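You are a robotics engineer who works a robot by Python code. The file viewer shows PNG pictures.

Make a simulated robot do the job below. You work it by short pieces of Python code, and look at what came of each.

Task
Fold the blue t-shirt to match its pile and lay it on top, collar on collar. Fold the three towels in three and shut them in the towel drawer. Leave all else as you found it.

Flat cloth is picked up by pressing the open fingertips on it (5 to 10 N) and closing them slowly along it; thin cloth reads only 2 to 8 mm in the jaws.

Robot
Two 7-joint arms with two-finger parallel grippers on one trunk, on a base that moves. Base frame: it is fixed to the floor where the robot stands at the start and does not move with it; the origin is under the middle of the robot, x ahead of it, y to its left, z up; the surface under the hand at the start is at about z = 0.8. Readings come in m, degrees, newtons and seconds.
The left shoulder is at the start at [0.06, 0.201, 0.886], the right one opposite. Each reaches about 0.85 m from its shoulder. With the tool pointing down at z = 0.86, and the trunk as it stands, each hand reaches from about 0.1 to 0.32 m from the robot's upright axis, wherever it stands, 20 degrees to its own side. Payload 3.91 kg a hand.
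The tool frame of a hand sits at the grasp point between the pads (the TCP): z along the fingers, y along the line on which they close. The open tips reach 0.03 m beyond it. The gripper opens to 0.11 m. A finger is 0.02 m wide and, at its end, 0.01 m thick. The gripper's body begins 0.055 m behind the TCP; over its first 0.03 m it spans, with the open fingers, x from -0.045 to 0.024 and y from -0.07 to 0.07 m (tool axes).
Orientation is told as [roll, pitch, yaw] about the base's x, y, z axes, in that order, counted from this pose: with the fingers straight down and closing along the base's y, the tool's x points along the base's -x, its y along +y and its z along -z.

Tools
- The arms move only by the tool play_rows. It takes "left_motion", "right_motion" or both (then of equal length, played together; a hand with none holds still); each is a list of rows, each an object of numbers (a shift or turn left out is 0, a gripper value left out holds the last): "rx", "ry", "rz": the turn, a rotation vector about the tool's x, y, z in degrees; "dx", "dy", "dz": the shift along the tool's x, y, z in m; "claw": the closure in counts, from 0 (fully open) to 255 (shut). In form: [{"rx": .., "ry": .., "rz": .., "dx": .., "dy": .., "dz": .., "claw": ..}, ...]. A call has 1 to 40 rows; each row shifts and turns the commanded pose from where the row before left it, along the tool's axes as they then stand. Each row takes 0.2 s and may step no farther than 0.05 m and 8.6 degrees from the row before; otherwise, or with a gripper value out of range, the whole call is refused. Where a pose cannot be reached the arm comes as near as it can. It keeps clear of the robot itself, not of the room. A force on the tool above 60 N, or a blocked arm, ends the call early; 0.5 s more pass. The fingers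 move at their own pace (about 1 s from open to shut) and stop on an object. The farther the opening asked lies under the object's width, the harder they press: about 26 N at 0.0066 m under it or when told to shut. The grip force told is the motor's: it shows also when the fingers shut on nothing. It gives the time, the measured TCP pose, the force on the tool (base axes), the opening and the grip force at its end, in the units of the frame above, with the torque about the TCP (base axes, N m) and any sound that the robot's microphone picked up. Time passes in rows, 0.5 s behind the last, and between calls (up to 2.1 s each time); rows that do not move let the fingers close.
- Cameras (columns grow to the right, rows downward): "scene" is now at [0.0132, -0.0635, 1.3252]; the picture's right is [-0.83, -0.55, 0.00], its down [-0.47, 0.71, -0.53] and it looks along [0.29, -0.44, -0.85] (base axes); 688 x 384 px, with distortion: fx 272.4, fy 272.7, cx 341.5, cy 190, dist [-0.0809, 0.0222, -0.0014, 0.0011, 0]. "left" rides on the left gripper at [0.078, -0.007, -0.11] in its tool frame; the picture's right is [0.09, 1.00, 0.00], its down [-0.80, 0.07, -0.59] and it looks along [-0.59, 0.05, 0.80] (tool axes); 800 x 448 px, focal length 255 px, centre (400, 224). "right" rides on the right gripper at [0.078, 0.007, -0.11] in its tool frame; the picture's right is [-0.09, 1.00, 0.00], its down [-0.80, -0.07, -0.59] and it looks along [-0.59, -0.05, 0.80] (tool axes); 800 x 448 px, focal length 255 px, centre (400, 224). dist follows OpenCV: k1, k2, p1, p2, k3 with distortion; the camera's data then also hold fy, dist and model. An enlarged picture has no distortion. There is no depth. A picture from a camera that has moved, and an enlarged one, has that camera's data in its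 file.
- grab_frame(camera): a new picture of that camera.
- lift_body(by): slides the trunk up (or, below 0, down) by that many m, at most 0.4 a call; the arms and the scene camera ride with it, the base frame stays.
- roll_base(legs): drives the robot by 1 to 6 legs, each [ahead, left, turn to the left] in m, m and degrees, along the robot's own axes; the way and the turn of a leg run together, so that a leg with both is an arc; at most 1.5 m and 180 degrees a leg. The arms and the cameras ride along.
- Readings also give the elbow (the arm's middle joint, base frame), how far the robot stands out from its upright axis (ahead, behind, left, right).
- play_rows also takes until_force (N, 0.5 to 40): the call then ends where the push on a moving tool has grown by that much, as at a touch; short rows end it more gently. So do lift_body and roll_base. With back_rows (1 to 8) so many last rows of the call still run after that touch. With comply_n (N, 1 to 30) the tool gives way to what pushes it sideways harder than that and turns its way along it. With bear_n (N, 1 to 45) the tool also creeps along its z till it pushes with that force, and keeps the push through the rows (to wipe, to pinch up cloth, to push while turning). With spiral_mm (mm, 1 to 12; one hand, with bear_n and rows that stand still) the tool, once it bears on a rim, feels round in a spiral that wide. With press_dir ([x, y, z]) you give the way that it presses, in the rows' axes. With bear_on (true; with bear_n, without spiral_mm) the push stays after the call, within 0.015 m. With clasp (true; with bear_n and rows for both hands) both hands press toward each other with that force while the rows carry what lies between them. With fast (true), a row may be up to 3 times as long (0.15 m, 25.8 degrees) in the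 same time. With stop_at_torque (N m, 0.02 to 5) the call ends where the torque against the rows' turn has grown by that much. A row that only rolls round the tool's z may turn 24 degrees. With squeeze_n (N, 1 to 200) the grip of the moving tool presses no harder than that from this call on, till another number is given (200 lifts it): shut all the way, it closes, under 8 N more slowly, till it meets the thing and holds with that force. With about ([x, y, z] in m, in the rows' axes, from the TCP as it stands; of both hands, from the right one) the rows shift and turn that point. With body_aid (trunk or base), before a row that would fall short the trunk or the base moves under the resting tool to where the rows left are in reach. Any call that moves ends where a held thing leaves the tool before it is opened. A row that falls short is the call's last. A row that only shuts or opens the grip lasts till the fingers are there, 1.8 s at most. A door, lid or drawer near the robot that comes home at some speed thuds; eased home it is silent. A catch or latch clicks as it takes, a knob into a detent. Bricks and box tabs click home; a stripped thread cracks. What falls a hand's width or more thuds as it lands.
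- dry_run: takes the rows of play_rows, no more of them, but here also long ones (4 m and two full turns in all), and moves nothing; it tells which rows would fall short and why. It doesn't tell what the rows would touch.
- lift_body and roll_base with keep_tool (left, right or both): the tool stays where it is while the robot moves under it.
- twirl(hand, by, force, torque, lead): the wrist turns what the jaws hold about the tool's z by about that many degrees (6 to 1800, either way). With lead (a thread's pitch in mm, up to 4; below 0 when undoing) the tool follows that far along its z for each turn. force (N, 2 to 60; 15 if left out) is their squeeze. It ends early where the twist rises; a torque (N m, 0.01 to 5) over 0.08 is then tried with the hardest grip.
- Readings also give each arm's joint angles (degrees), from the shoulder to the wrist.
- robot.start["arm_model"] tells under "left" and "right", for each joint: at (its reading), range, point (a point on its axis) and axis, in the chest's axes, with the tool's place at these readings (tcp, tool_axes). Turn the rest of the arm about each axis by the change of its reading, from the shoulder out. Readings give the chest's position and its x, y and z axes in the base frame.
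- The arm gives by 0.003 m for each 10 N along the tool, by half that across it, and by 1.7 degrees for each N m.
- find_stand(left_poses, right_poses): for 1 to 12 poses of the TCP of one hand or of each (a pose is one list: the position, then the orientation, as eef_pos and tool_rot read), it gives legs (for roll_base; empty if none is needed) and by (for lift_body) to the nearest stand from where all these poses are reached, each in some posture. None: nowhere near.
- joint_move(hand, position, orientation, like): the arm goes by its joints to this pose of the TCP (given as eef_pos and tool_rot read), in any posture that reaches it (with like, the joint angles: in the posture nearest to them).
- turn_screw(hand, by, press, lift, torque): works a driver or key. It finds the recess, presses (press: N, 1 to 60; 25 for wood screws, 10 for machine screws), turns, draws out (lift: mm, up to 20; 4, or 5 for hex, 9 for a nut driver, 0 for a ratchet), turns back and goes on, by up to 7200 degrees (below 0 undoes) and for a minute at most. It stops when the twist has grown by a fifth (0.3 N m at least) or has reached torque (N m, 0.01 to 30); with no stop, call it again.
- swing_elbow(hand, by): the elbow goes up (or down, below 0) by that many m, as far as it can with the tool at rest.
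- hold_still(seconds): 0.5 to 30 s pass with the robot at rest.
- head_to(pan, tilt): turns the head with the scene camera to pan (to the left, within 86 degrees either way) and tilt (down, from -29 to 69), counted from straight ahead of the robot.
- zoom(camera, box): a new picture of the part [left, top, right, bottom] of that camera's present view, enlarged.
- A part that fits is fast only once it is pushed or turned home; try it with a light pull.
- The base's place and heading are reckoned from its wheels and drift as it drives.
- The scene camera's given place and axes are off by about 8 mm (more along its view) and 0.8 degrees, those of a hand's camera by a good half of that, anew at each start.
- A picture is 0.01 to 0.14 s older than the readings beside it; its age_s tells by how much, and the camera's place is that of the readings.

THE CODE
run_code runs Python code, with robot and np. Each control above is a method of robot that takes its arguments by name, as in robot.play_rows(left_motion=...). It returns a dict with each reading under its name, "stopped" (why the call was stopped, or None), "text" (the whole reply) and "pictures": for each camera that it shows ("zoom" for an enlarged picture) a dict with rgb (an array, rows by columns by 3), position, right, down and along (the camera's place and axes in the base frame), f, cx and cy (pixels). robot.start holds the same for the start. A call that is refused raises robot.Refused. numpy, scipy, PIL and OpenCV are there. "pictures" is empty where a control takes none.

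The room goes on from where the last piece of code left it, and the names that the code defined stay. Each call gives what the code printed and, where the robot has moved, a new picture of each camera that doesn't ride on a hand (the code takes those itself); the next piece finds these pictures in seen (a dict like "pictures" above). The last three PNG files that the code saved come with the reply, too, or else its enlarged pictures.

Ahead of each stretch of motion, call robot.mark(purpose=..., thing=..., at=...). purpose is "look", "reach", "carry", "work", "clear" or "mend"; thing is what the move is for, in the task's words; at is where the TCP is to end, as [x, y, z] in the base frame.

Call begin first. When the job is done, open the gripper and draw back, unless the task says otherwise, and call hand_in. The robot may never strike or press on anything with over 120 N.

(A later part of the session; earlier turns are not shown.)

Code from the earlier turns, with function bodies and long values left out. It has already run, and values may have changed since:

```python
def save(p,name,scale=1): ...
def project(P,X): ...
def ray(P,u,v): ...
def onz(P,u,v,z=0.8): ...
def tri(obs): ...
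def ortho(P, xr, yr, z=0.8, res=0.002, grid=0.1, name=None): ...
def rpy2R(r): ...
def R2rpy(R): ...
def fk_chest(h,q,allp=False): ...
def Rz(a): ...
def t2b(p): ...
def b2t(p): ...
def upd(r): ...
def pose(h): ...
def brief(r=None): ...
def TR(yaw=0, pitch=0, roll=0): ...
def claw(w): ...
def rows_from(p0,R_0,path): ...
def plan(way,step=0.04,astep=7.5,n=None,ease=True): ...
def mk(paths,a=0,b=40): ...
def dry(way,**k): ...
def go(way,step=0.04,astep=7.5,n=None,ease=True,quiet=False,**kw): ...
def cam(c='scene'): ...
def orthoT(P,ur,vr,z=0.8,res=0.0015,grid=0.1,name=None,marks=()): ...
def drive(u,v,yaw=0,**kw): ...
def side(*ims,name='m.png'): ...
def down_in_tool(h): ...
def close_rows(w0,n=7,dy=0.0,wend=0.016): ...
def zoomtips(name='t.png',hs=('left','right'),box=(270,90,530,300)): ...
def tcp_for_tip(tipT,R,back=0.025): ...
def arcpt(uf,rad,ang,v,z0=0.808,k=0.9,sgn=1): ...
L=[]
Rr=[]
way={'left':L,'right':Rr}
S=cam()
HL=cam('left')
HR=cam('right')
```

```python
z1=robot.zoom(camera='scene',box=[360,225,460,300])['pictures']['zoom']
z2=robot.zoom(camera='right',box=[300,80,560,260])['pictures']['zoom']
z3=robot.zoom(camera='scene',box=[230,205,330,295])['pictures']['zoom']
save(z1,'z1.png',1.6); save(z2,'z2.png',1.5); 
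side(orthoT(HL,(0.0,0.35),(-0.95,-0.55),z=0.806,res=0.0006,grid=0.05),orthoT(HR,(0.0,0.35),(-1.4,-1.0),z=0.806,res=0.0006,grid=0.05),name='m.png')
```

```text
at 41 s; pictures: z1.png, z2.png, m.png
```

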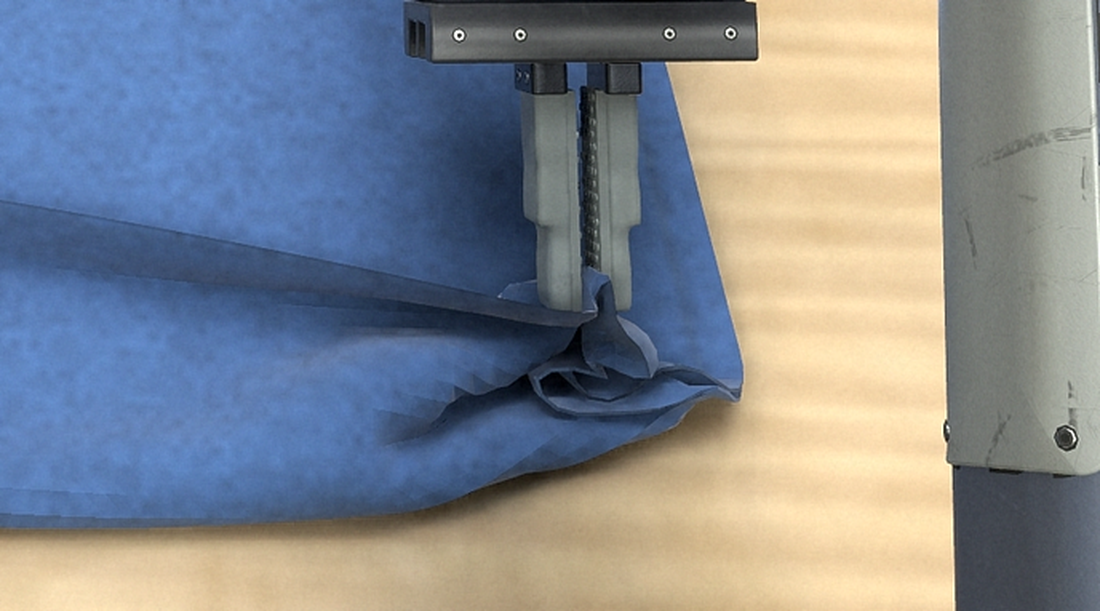

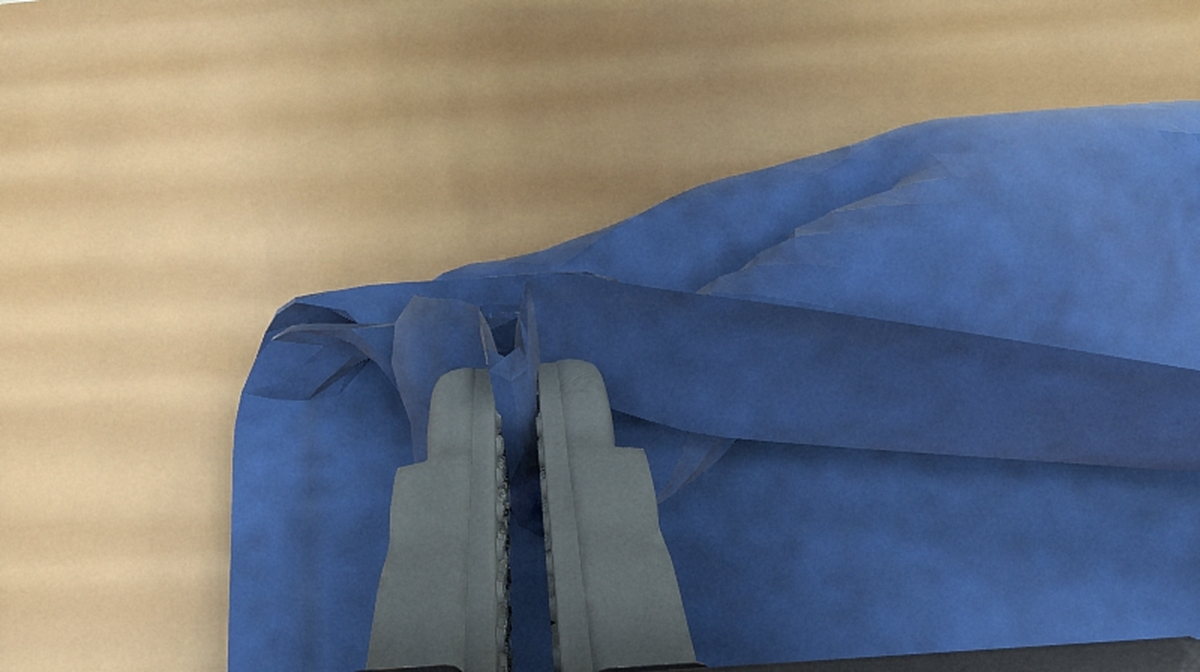

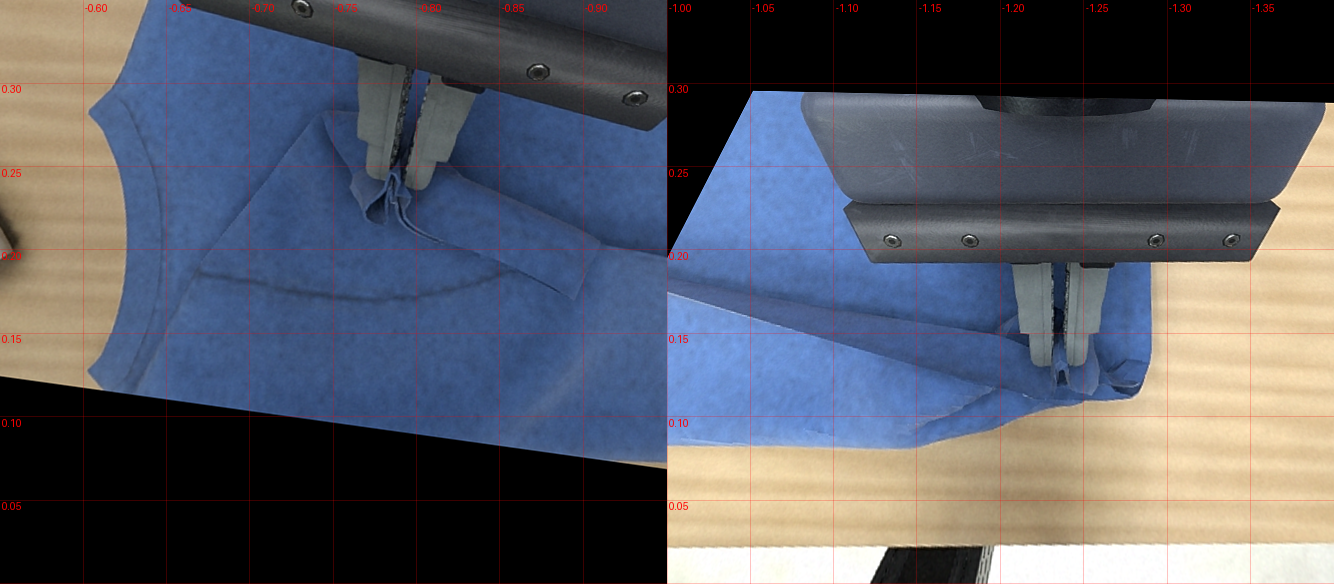

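```python
def W(tip,yaw,p,w=None,roll=0):
    R=TR(yaw,p,roll); return (tcp_for_tip(tip,R),R,w)
way={'left':[W([0.20,-0.793,0.90],-10,-35),W([0.10,-0.793,0.945],0,-25),W([0.0,-0.793,0.935],10,-15)],
     'right':[W([0.115,-1.24,0.865],0,-42),W([0.055,-1.24,0.875],0,-28),W([-0.002,-1.24,0.845],0,-12)]}
dry(way,step=0.025,astep=6)
robot.mark(purpose='mend',thing='the blue t-shirt (near fold)',at=way['left'][-1][0].round(3).tolist())
go(way,step=0.025,astep=6)
def look(ur=(-0.1,0.7),vr=(-1.5,-0.5),z=0.803,res=0.001,hands=True):
    global S,HL,HR
    S=cam(); orthoT(S,ur,vr,z=z,res=res,name='o1.png')
    if hands: HL=cam('left'); HR=cam('right'); side(HL,HR,name='h.png')
look()
```

```text
rows 15 every row is in reach
t 44.4 stopped None base [-0.0398, -0.9368, -12.7] chest z 1.0653
  left T [ 0.0074 -0.7929  0.9598] rot [0.3, 15.3, -1.7] F [0.2, -0.8, 0.0] w 0.0061 g 4.5 q [-29.4, 3.7, -35.7, 134.8, -19.5, 57.3, 19.6] elb [-0.15 -0.73  1.39]
  right T [ 0.0035 -1.2397  0.8689] rot [0.1, 12.0, -12.5] F [0.6, 1.0, 0.5] w 0.0053 g 3.7 q [-16.0, 25.7, -16.7, 142.0, -26.5, 28.4, 27.4] elb [-0.03 -1.31  1.37]
  >> left joints allow a turn about the tool's z of: [190.0, -150.0] | right joints allow a turn about the tool's z of: [240.0, -240.0]
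at 45 s; pictures: scene, o1.png, h.png
```

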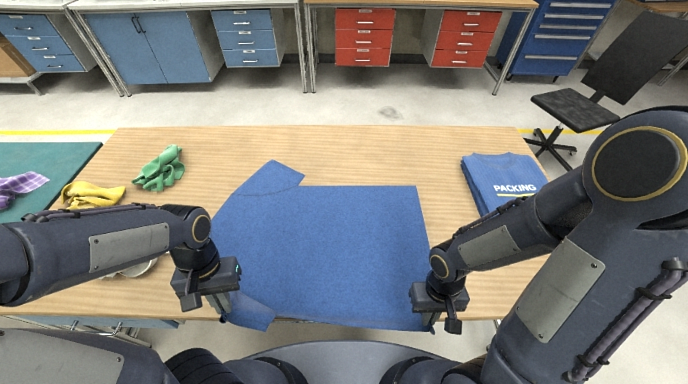

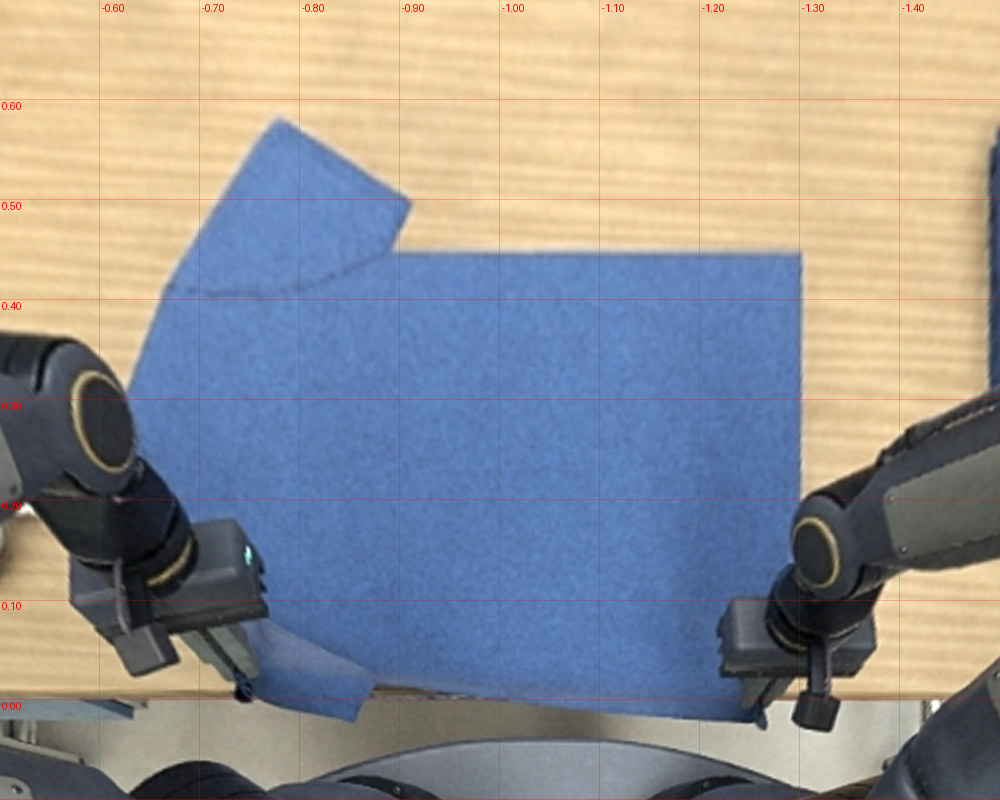

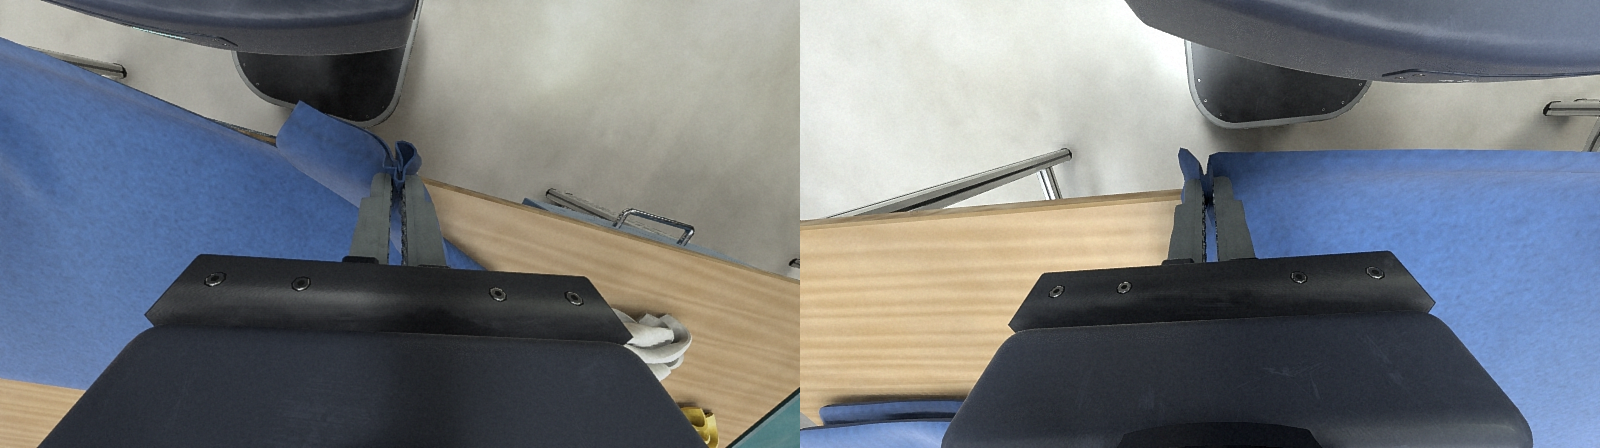

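```python
way={'left':[W([0.06,-0.793,0.93],3,-28),W([0.125,-0.793,0.905],-8,-42),W([0.18,-0.793,0.868],-15,-50)],
     'right':[W([0.035,-1.24,0.852],0,-32),W([0.08,-1.24,0.85],0,-50),W([0.118,-1.24,0.84],0,-60)]}
dry(way,step=0.02,astep=6)
robot.mark(purpose='work',thing='the blue t-shirt (fold the near side in)',at=way['left'][-1][0].round(3).tolist())
go(way,step=0.02,astep=6)
look()
side(orthoT(HL,(0.0,0.35),(-0.95,-0.55),z=0.81,res=0.0006,grid=0.05),orthoT(HR,(0.0,0.35),(-1.4,-1.0),z=0.81,res=0.0006,grid=0.05),name='m.png')
```

```text
rows 13 every row is in reach
t 48.4 stopped None base [-0.0398, -0.9368, -12.7] chest z 1.0657
  left T [ 0.198  -0.7993  0.885 ] rot [-0.1, 49.6, -27.6] F [0.5, -0.5, 0.2] w 0.006 g 4.3 q [-13.0, 61.9, -25.7, 75.4, -9.7, 93.4, -12.4] elb [ 0.12 -0.85  1.24]
  right T [ 0.139  -1.2393  0.853 ] rot [-0.5, 60.1, -12.4] F [-0.1, 2.3, 0.3] w 0.0053 g 3.9 q [-1.9, 64.0, -8.9, 81.0, -8.3, 95.3, 8.7] elb [ 0.14 -1.28  1.21]
  >> left joints allow a turn about the tool's z of: [190.0, -230.0] | right joints allow a turn about the tool's z of: [210.0, -210.0]
at 49 s; pictures: scene, o1.png, h.png, m.png
```

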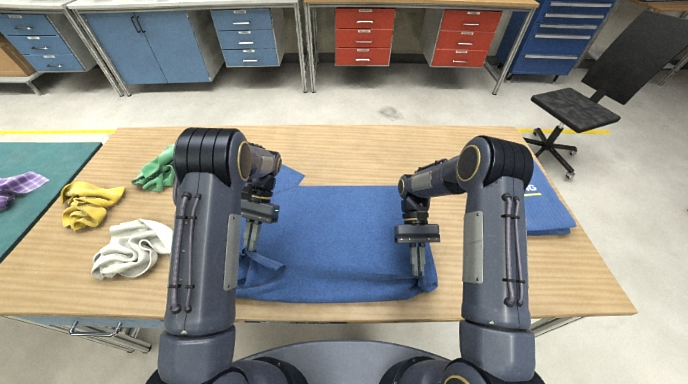

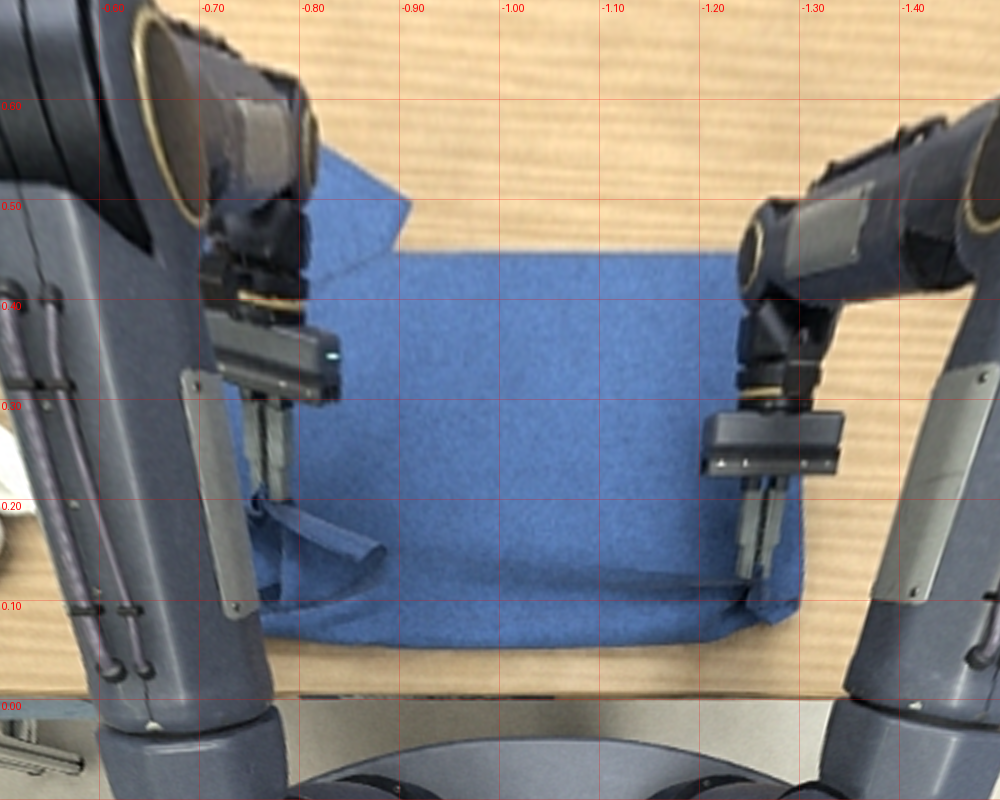

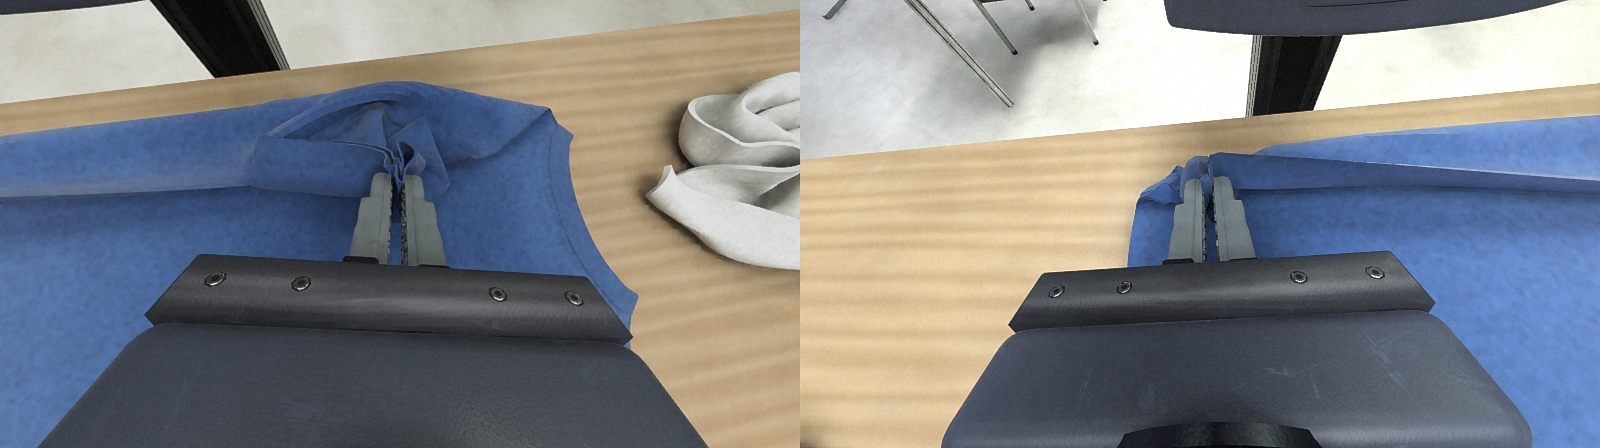

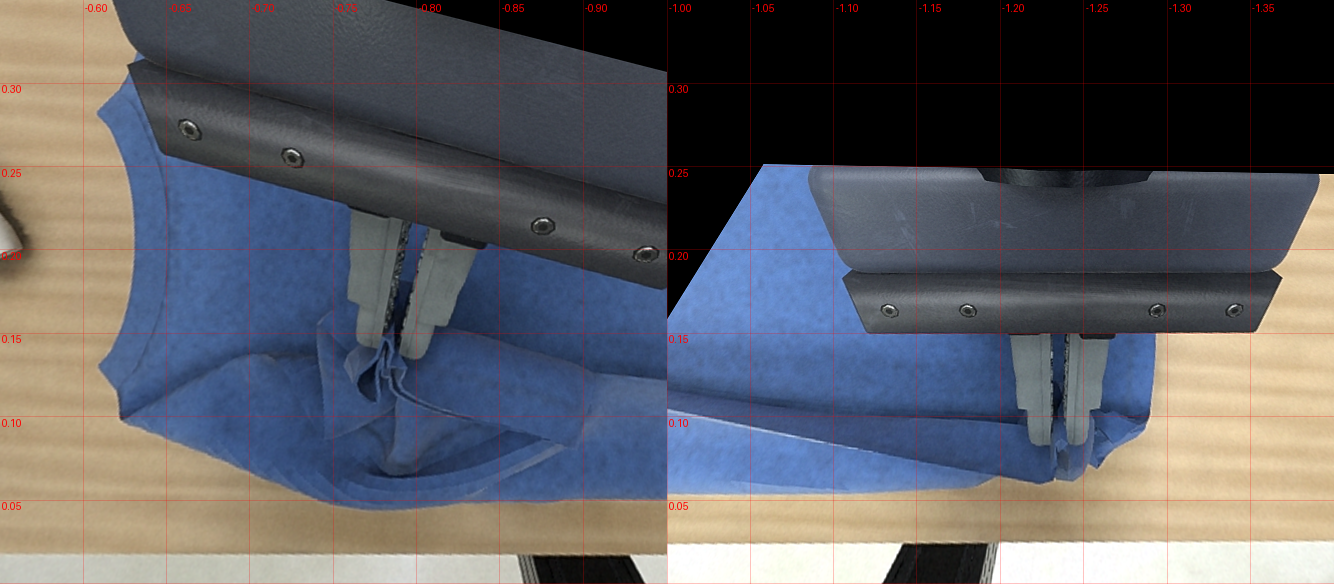

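```python
way={'left':[W([0.215,-0.793,0.857],-20,-50),W([0.245,-0.793,0.838],-25,-48)],
     'right':[W([0.128,-1.239,0.835],0,-60),W([0.138,-1.238,0.828],0,-60)]}
dry(way,step=0.015,astep=6)
go(way,step=0.015,astep=6)
look()
side(orthoT(HL,(0.0,0.35),(-0.95,-0.55),z=0.81,res=0.0006,grid=0.05),orthoT(HR,(0.0,0.35),(-1.4,-1.0),z=0.81,res=0.0006,grid=0.05),name='m.png')
```

```text
rows 6 every row is in reach
t 50.3 stopped None base [-0.0398, -0.9368, -12.7] chest z 1.0657
  left T [ 0.2618 -0.8005  0.8544] rot [-0.1, 48.2, -37.2] F [-0.4, -0.5, -0.2] w 0.006 g 3.5 q [-10.7, 72.4, -24.1, 57.6, -14.3, 97.7, -19.2] elb [ 0.15 -0.86  1.18]
  right T [ 0.1598 -1.2384  0.84  ] rot [-0.5, 60.1, -12.4] F [-0.4, 2.2, 0.5] w 0.0053 g 4.4 q [-1.2, 67.9, -8.9, 74.5, -8.3, 97.8, 8.1] elb [ 0.14 -1.28  1.19]
  >> left joints allow a turn about the tool's z of: [170.0, -220.0] | right joints allow a turn about the tool's z of: [210.0, -210.0]
at 50 s; pictures: scene, o1.png, h.png, m.png
```

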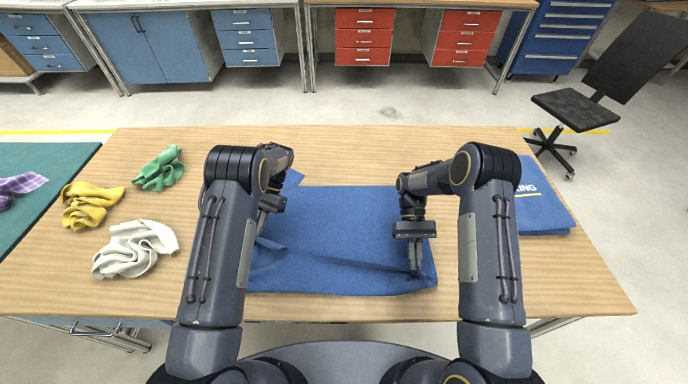

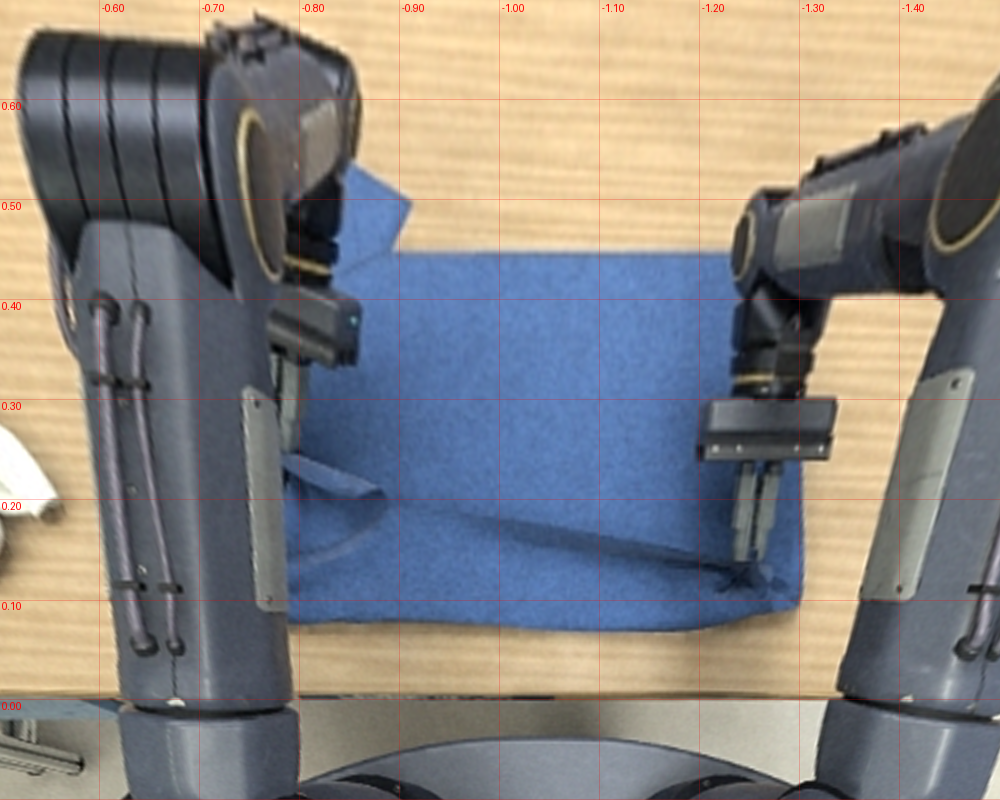

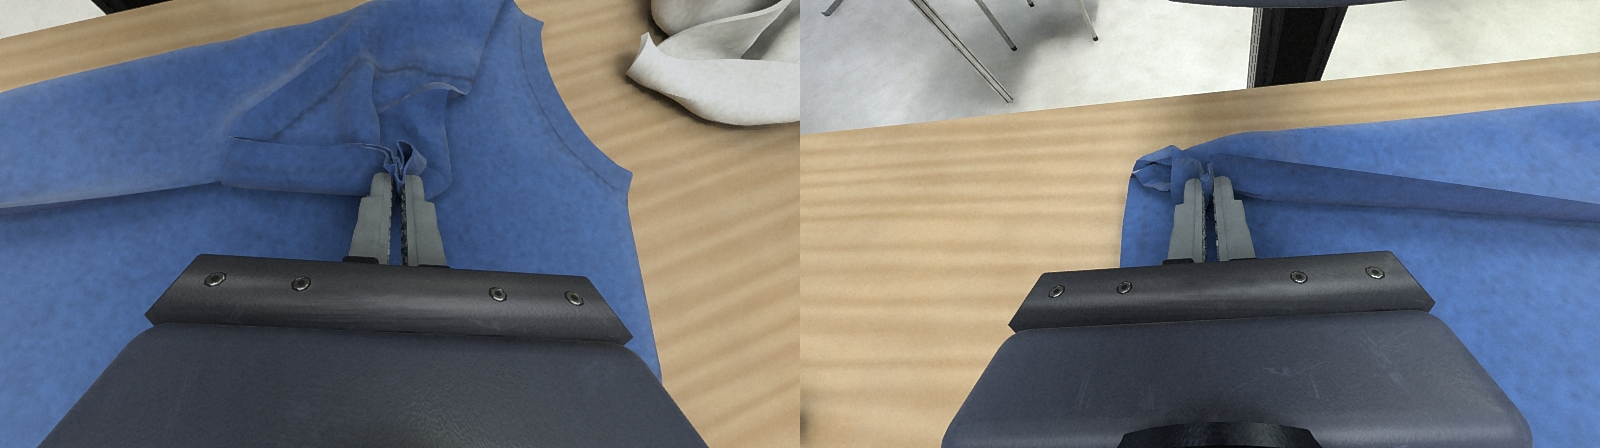

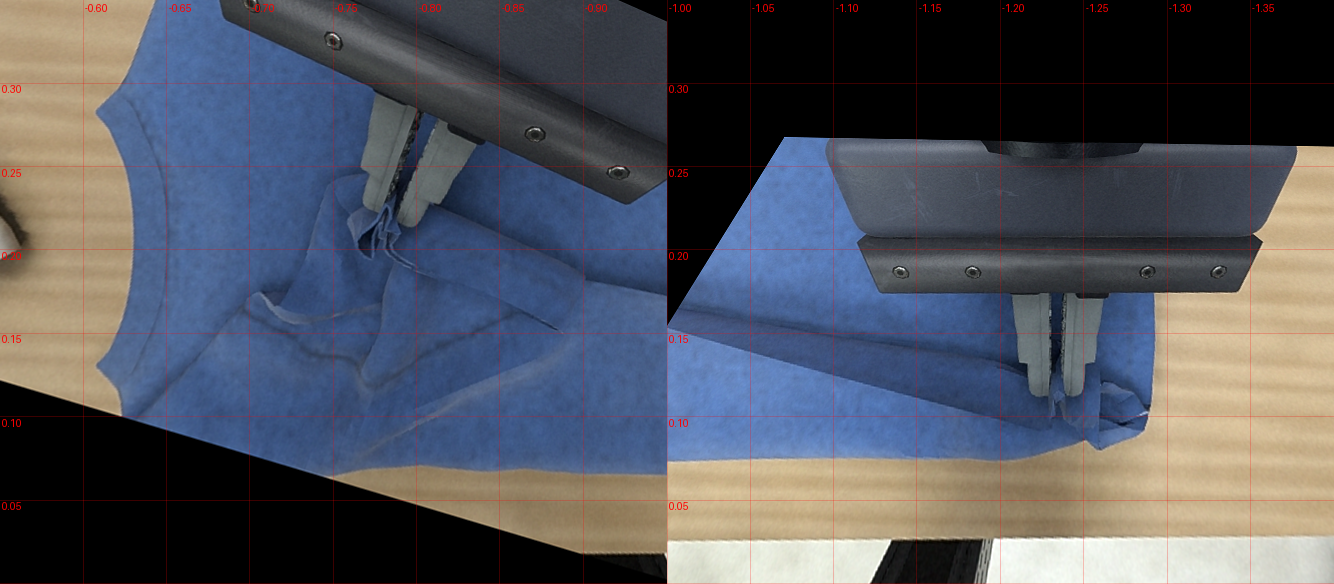

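```python
robot.mark(purpose='clear',thing='the blue t-shirt',at=t2b([0.36,-0.76,0.95]).round(3).tolist())
way={'left':[W([0.255,-0.790,0.836],-25,-48,0.05)],'right':[W([0.142,-1.245,0.827],0,-60,0.05)]}
go(way,n=4,quiet=True)
way={'left':[W([0.29,-0.785,0.86],-25,-42,0.05),W([0.36,-0.72,0.95],-25,0,0.05)],'right':[W([0.18,-1.25,0.845],0,-55,0.05),W([0.30,-1.33,0.95],0,-10,0.05)]}
go(way)
look()
```

```text
t 54.1 stopped None base [-0.0398, -0.9368, -12.7] chest z 1.0657
  left T [ 0.3599 -0.7193  0.9753] rot [0.1, -0.1, -37.2] F [-0.3, -0.7, 0.4] w 0.05 g 0.0 q [-1.2, 44.2, -17.7, 64.7, -8.0, 68.4, -33.4] elb [ 0.07 -0.76  1.3 ]
  right T [ 0.3043 -1.3308  0.9753] rot [0.4, 10.0, -12.3] F [0.1, 0.3, 0.3] w 0.05 g 0.0 q [-0.4, 40.8, -9.3, 72.2, -14.9, 75.6, -0.7] elb [ 0.05 -1.33  1.31]
  >> left joints allow a turn about the tool's z of: [150.0, -230.0] | right joints allow a turn about the tool's z of: [210.0, -190.0]
at 54 s; pictures: scene, o1.png, h.png
```

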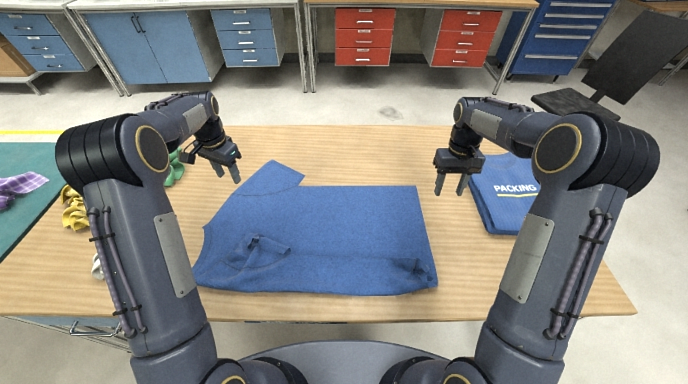

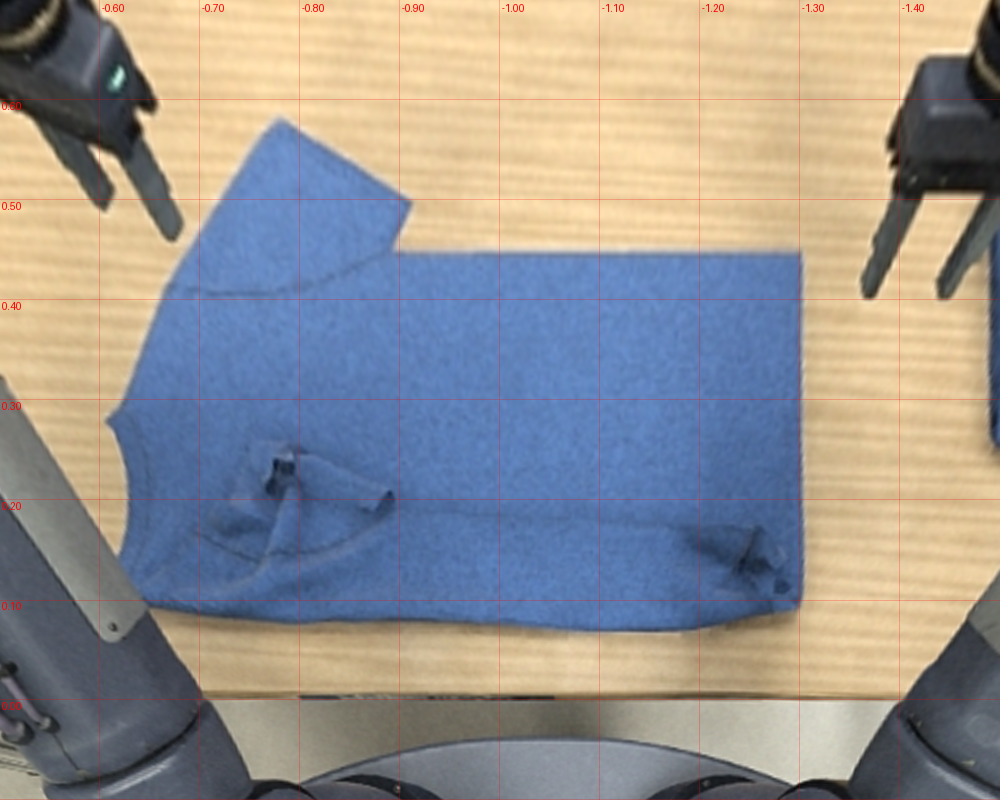

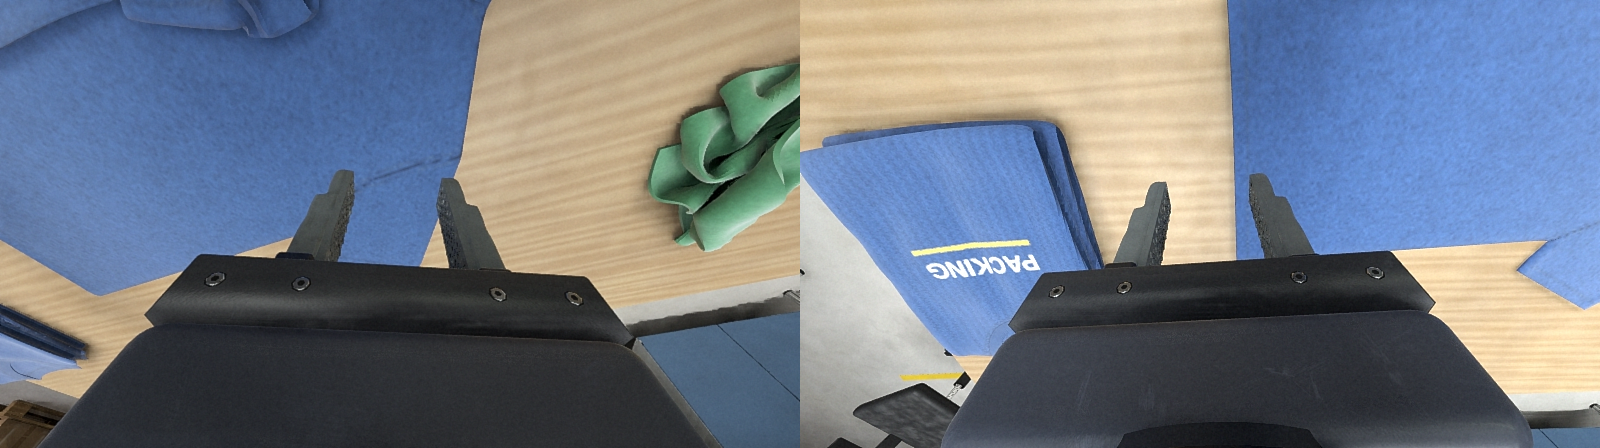

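```python
def zm(box,name,c='scene',s=1.6):
    Z=robot.zoom(camera=c,box=list(box))['pictures']['zoom']; save(Z,name,s); return Z
Z1=zm([190,215,330,300],'z1.png'); Z2=zm([345,235,455,300],'z2.png')
```

```text
at 54 s; pictures: z1.png, z2.png
```

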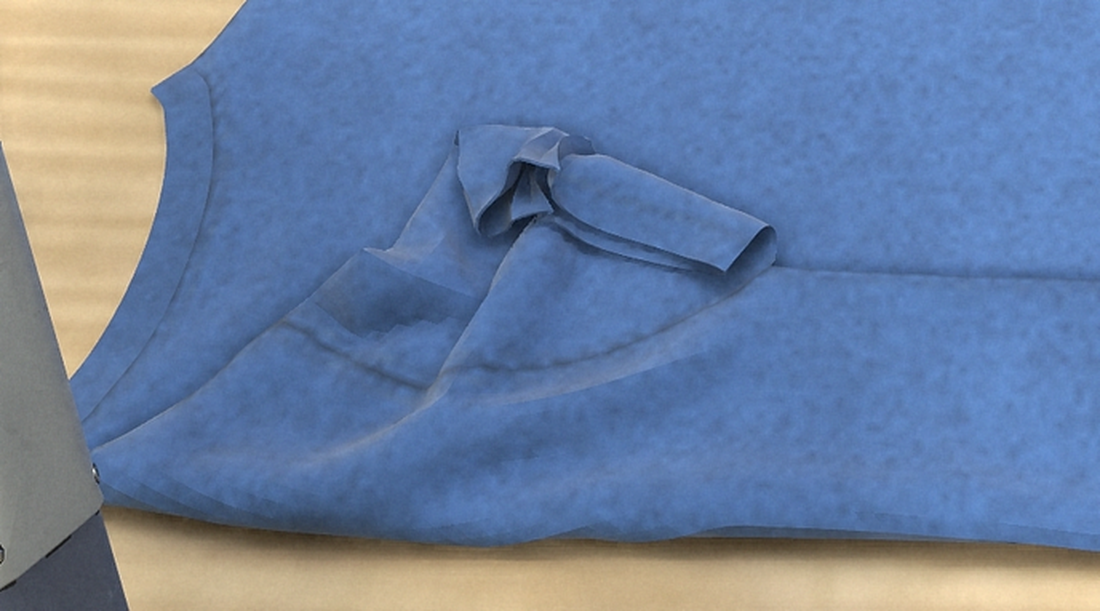

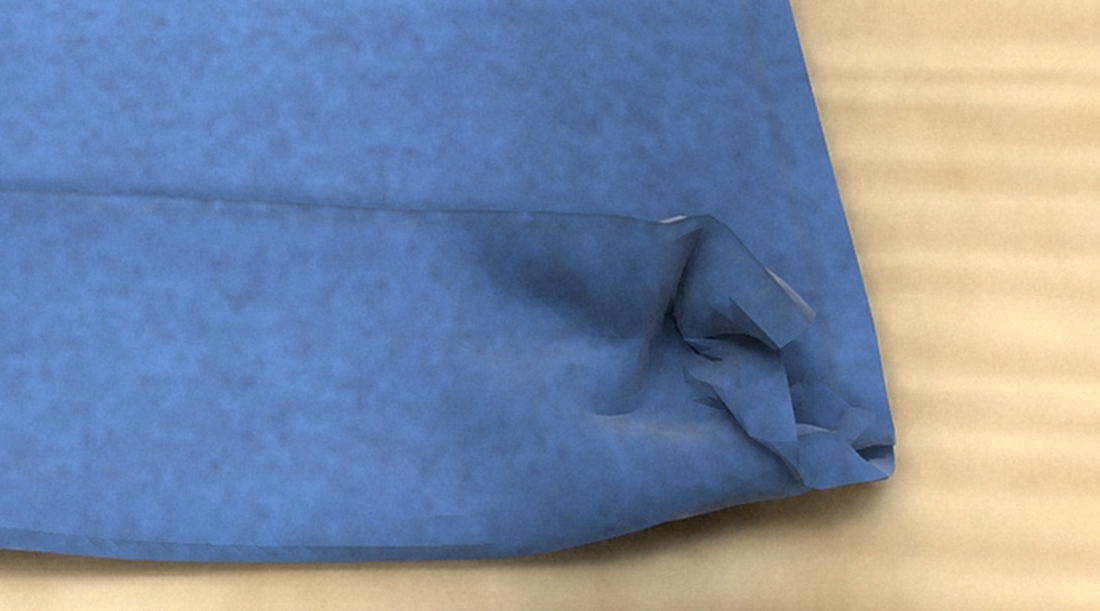

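```python
way={'left':[W([0.235,-0.785,0.875],0,-5,0.04)],'right':[W([0.16,-1.262,0.875],0,-5,0.04)]}
robot.mark(purpose='mend',thing='the blue t-shirt (smooth the puckers)',at=way['left'][-1][0].round(3).tolist())
go(way)
HL=cam('left'); HR=cam('right'); S=cam()
ZL=zm([270,40,530,230],'z1.png','left',1.4); ZR=zm([270,40,530,230],'z2.png','right',1.4)
```

```text
t 55.8 stopped None base [-0.0398, -0.9368, -12.7] chest z 1.0657
  left T [ 0.237  -0.7854  0.8991] rot [0.0, 5.2, -12.2] F [0.0, -0.3, 0.1] w 0.0399 g 0.0 q [-14.1, 38.9, -26.9, 98.4, -5.3, 48.6, -3.1] elb [ 0.04 -0.8   1.33]
  right T [ 0.162  -1.2621  0.8996] rot [-0.4, 5.1, -12.4] F [0.2, 0.0, 0.2] w 0.0399 g 0.1 q [-9.4, 29.5, -12.2, 115.2, -21.7, 42.6, 16.3] elb [-0.   -1.32  1.35]
  >> left joints allow a turn about the tool's z of: [200.0, -230.0] | right joints allow a turn about the tool's z of: [230.0, -220.0]
at 56 s; pictures: scene, z1.png, z2.png
```

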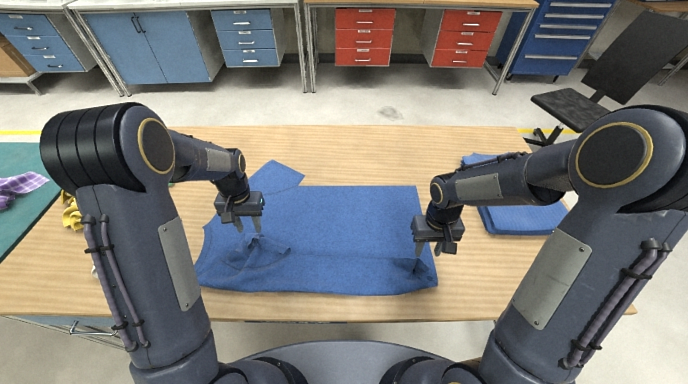

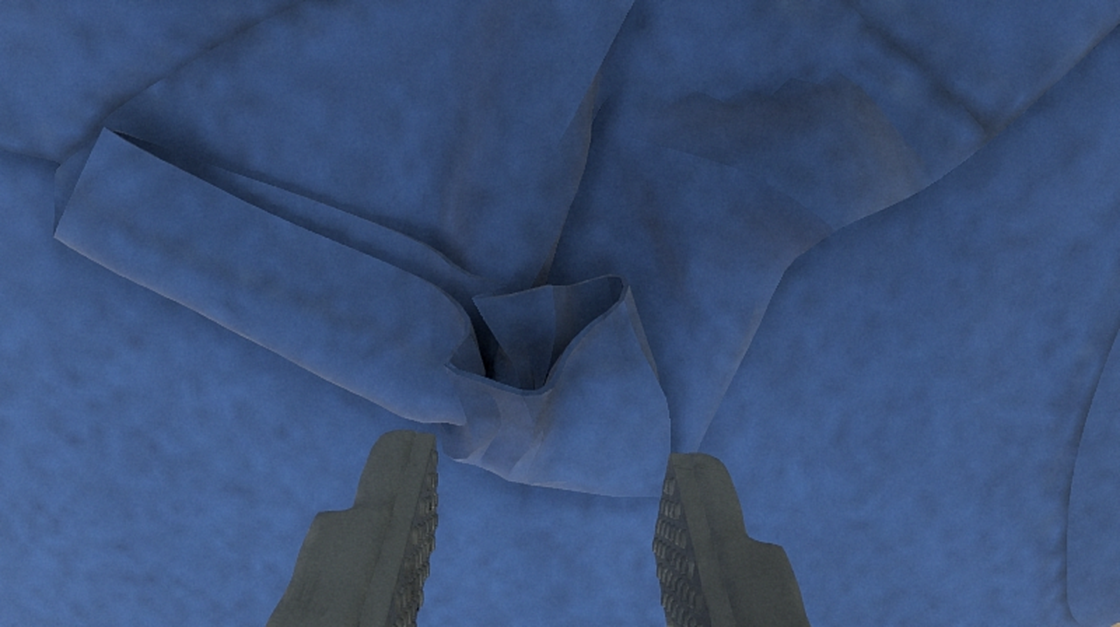

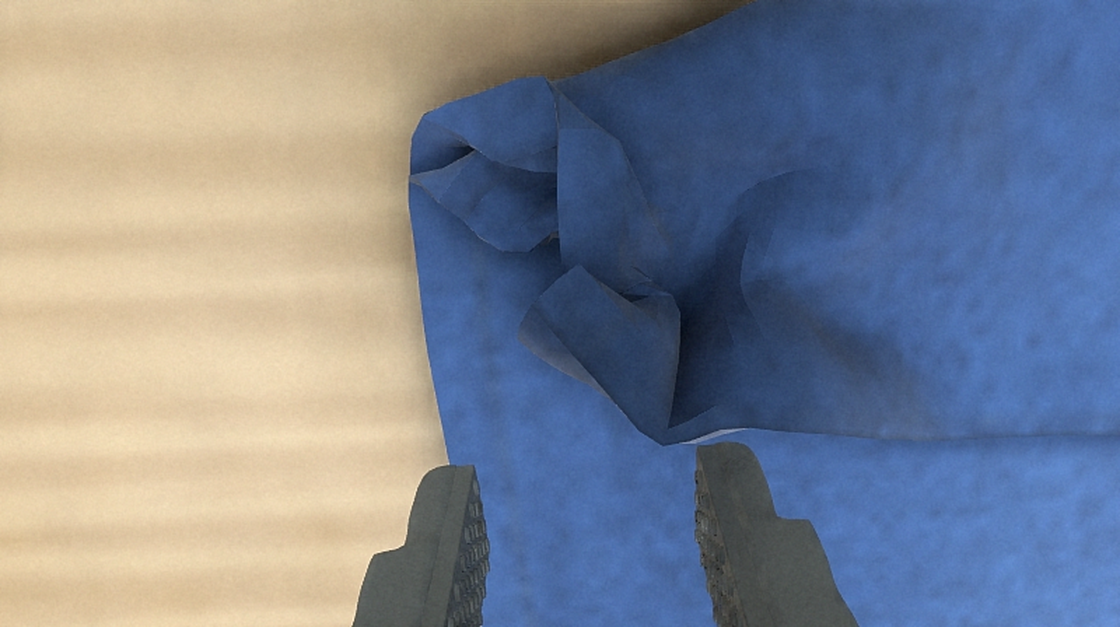

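```python
def tr(A,a,sa,B,b,sb):
    X,e=tri([(A,a[0]/sa,a[1]/sa),(B,b[0]/sb,b[1]/sb)]); print(b2t(X).round(4),np.round(e,4)); return b2t(X)
tr(ZL,(622,278),1.4,Z1,(482,234),1.6)
tr(ZL,(105,128),1.4,Z1,(724,271),1.6)
tr(ZL,(56,237),1.4,Z1,(773,227),1.6)
tr(ZL,(668,496),1.4,Z1,(458,131),1.6)
tr(ZL,(548,391),1.4,Z1,(515,160),1.6)
tr(ZL,(830,232),1.4,Z1,(364,249),1.6)
print()
tr(ZR,(581,266),1.4,Z2,(781,348),1.6)
tr(ZR,(520,335),1.4,Z2,(812,310),1.6)
tr(ZR,(667,443),1.4,Z2,(710,216),1.6)
tr(ZR,(410,178),1.4,Z2,(894,445),1.6)
tr(ZR,(545,78),1.4,Z2,(808,488),1.6)
side(orthoT(ZL,(0.12,0.28),(-0.92,-0.70),z=0.815,res=0.0003,grid=0.02),orthoT(ZR,(0.06,0.22),(-1.33,-1.15),z=0.815,res=0.0003,grid=0.02),name='m.png')
```

```text
[ 0.2033 -0.7718  0.8081] [0.0005 0.0005]
[ 0.1803 -0.8791  0.8218] [0.0017 0.0017]
[ 0.2023 -0.8956  0.8177] [0.0017 0.0017]
[ 0.2552 -0.7515  0.808 ] [0.0028 0.0028]
[ 0.2236 -0.7877  0.8339] [0.0004 0.0004]
[ 0.1881 -0.7308  0.8239] [0.0001 0.0001]

[ 0.1181 -1.2584  0.8424] [0.006 0.006]
[ 0.1317 -1.2719  0.8367] [0.0057 0.0057]
[ 0.1478 -1.242   0.8642] [0.0043 0.0043]
[ 0.1044 -1.2981  0.7986] [0.0059 0.0059]
[ 0.0868 -1.2644  0.8161] [0.0066 0.0066]
at 56 s; pictures: m.png
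```

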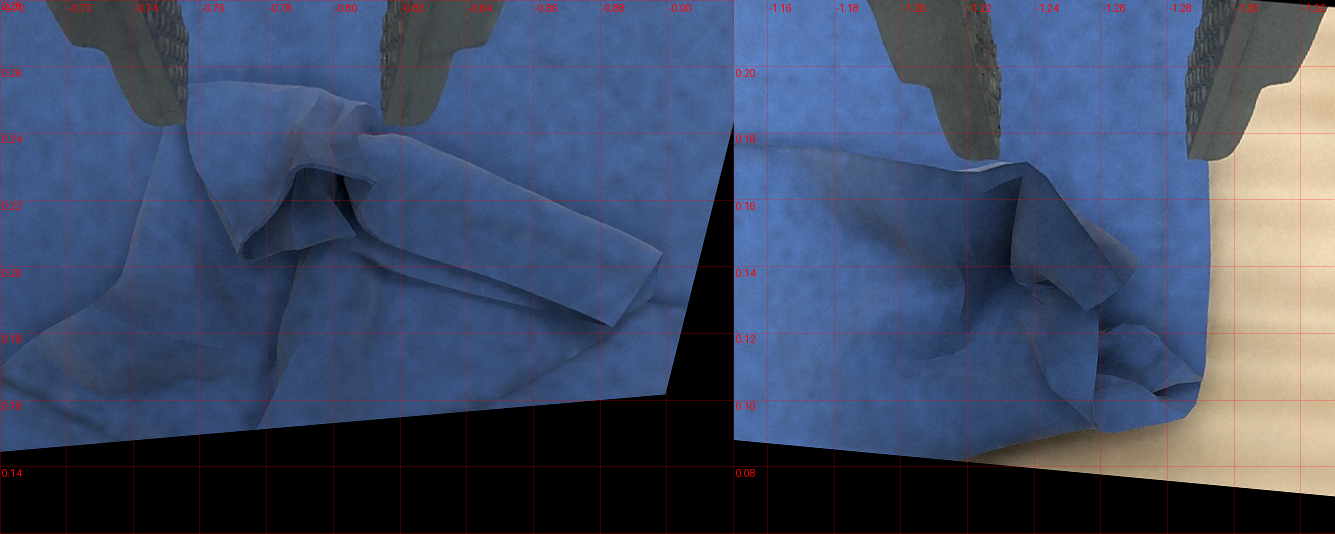

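```python
def Wt(tip,yaw,p,w=None,roll=0):
    R=TR(yaw,p,roll); return (tcp_for_tip(tip,R,0.03),R,w)
way={'left':[Wt([0.175,-0.795,0.85],-10,5,0.035),Wt([0.165,-0.797,0.813],-10,5,0.035)],
     'right':[Wt([0.125,-1.225,0.85],-35,0,0.0),Wt([0.113,-1.215,0.811],-35,0,0.0)]}
go(way,step=0.025)
way={'left':[Wt([0.23,-0.788,0.812],-10,-5),Wt([0.30,-0.775,0.810],-10,-20),Wt([0.335,-0.765,0.812],-10,-25),Wt([0.37,-0.74,0.90],-20,-5,0.04)],
     'right':[Wt([0.145,-1.255,0.810],-35,-10),Wt([0.178,-1.292,0.809],-35,-20),Wt([0.195,-1.312,0.811],-35,-25),Wt([0.26,-1.35,0.90],-15,-5,0.04)]}
go(way,step=0.015)
look(hands=False); Z1=zm([190,205,330,300],'z1.png'); Z2=zm([345,235,455,300],'z2.png')
```

```text
t 57.8 stopped None base [-0.0398, -0.9368, -12.7] chest z 1.0657
  left T [ 0.1621 -0.7965  0.8432] rot [-0.1, -5.0, -22.0] F [0.0, -0.4, 0.0] w 0.0348 g 0.0 q [-12.5, 35.8, -26.1, 122.5, -10.9, 16.9, -8.3] elb [ 0.03 -0.79  1.34]
  right T [ 0.1129 -1.2148  0.8404] rot [0.1, -0.3, -47.1] F [-0.3, 0.6, 0.2] w 0.0 g 19.9 q [-24.9, 38.8, -24.2, 129.2, -18.3, 16.9, 57.7] elb [ 0.02 -1.25  1.34]
  >> left joints allow a turn about the tool's z of: [210.0, -250.0] | right joints allow a turn about the tool's z of: [200.0, -280.0]
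t 63.2 stopped None base [-0.0398, -0.9368, -12.7] chest z 1.0656
  left T [ 0.3729 -0.742   0.9303] rot [-0.2, 5.2, -32.6] F [-0.4, -0.6, -0.1] w 0.0399 g 0.1 q [-1.8, 53.0, -17.7, 58.8, -8.5, 71.3, -25.7] elb [ 0.1  -0.78  1.26]
  right T [ 0.2639 -1.3511  0.9288] rot [0.1, 5.1, -27.1] F [0.2, 0.5, 0.3] w 0.0399 g 0.1 q [5.5, 35.4, -7.2, 88.4, -17.7, 58.8, 13.7] elb [ 0.03 -1.35  1.32]
  >> left joints allow a turn about the tool's z of: [160.0, -220.0] | right joints allow a turn about the tool's z of: [210.0, -210.0]
at 63 s; pictures: scene, o1.png, z1.png, z2.png
```

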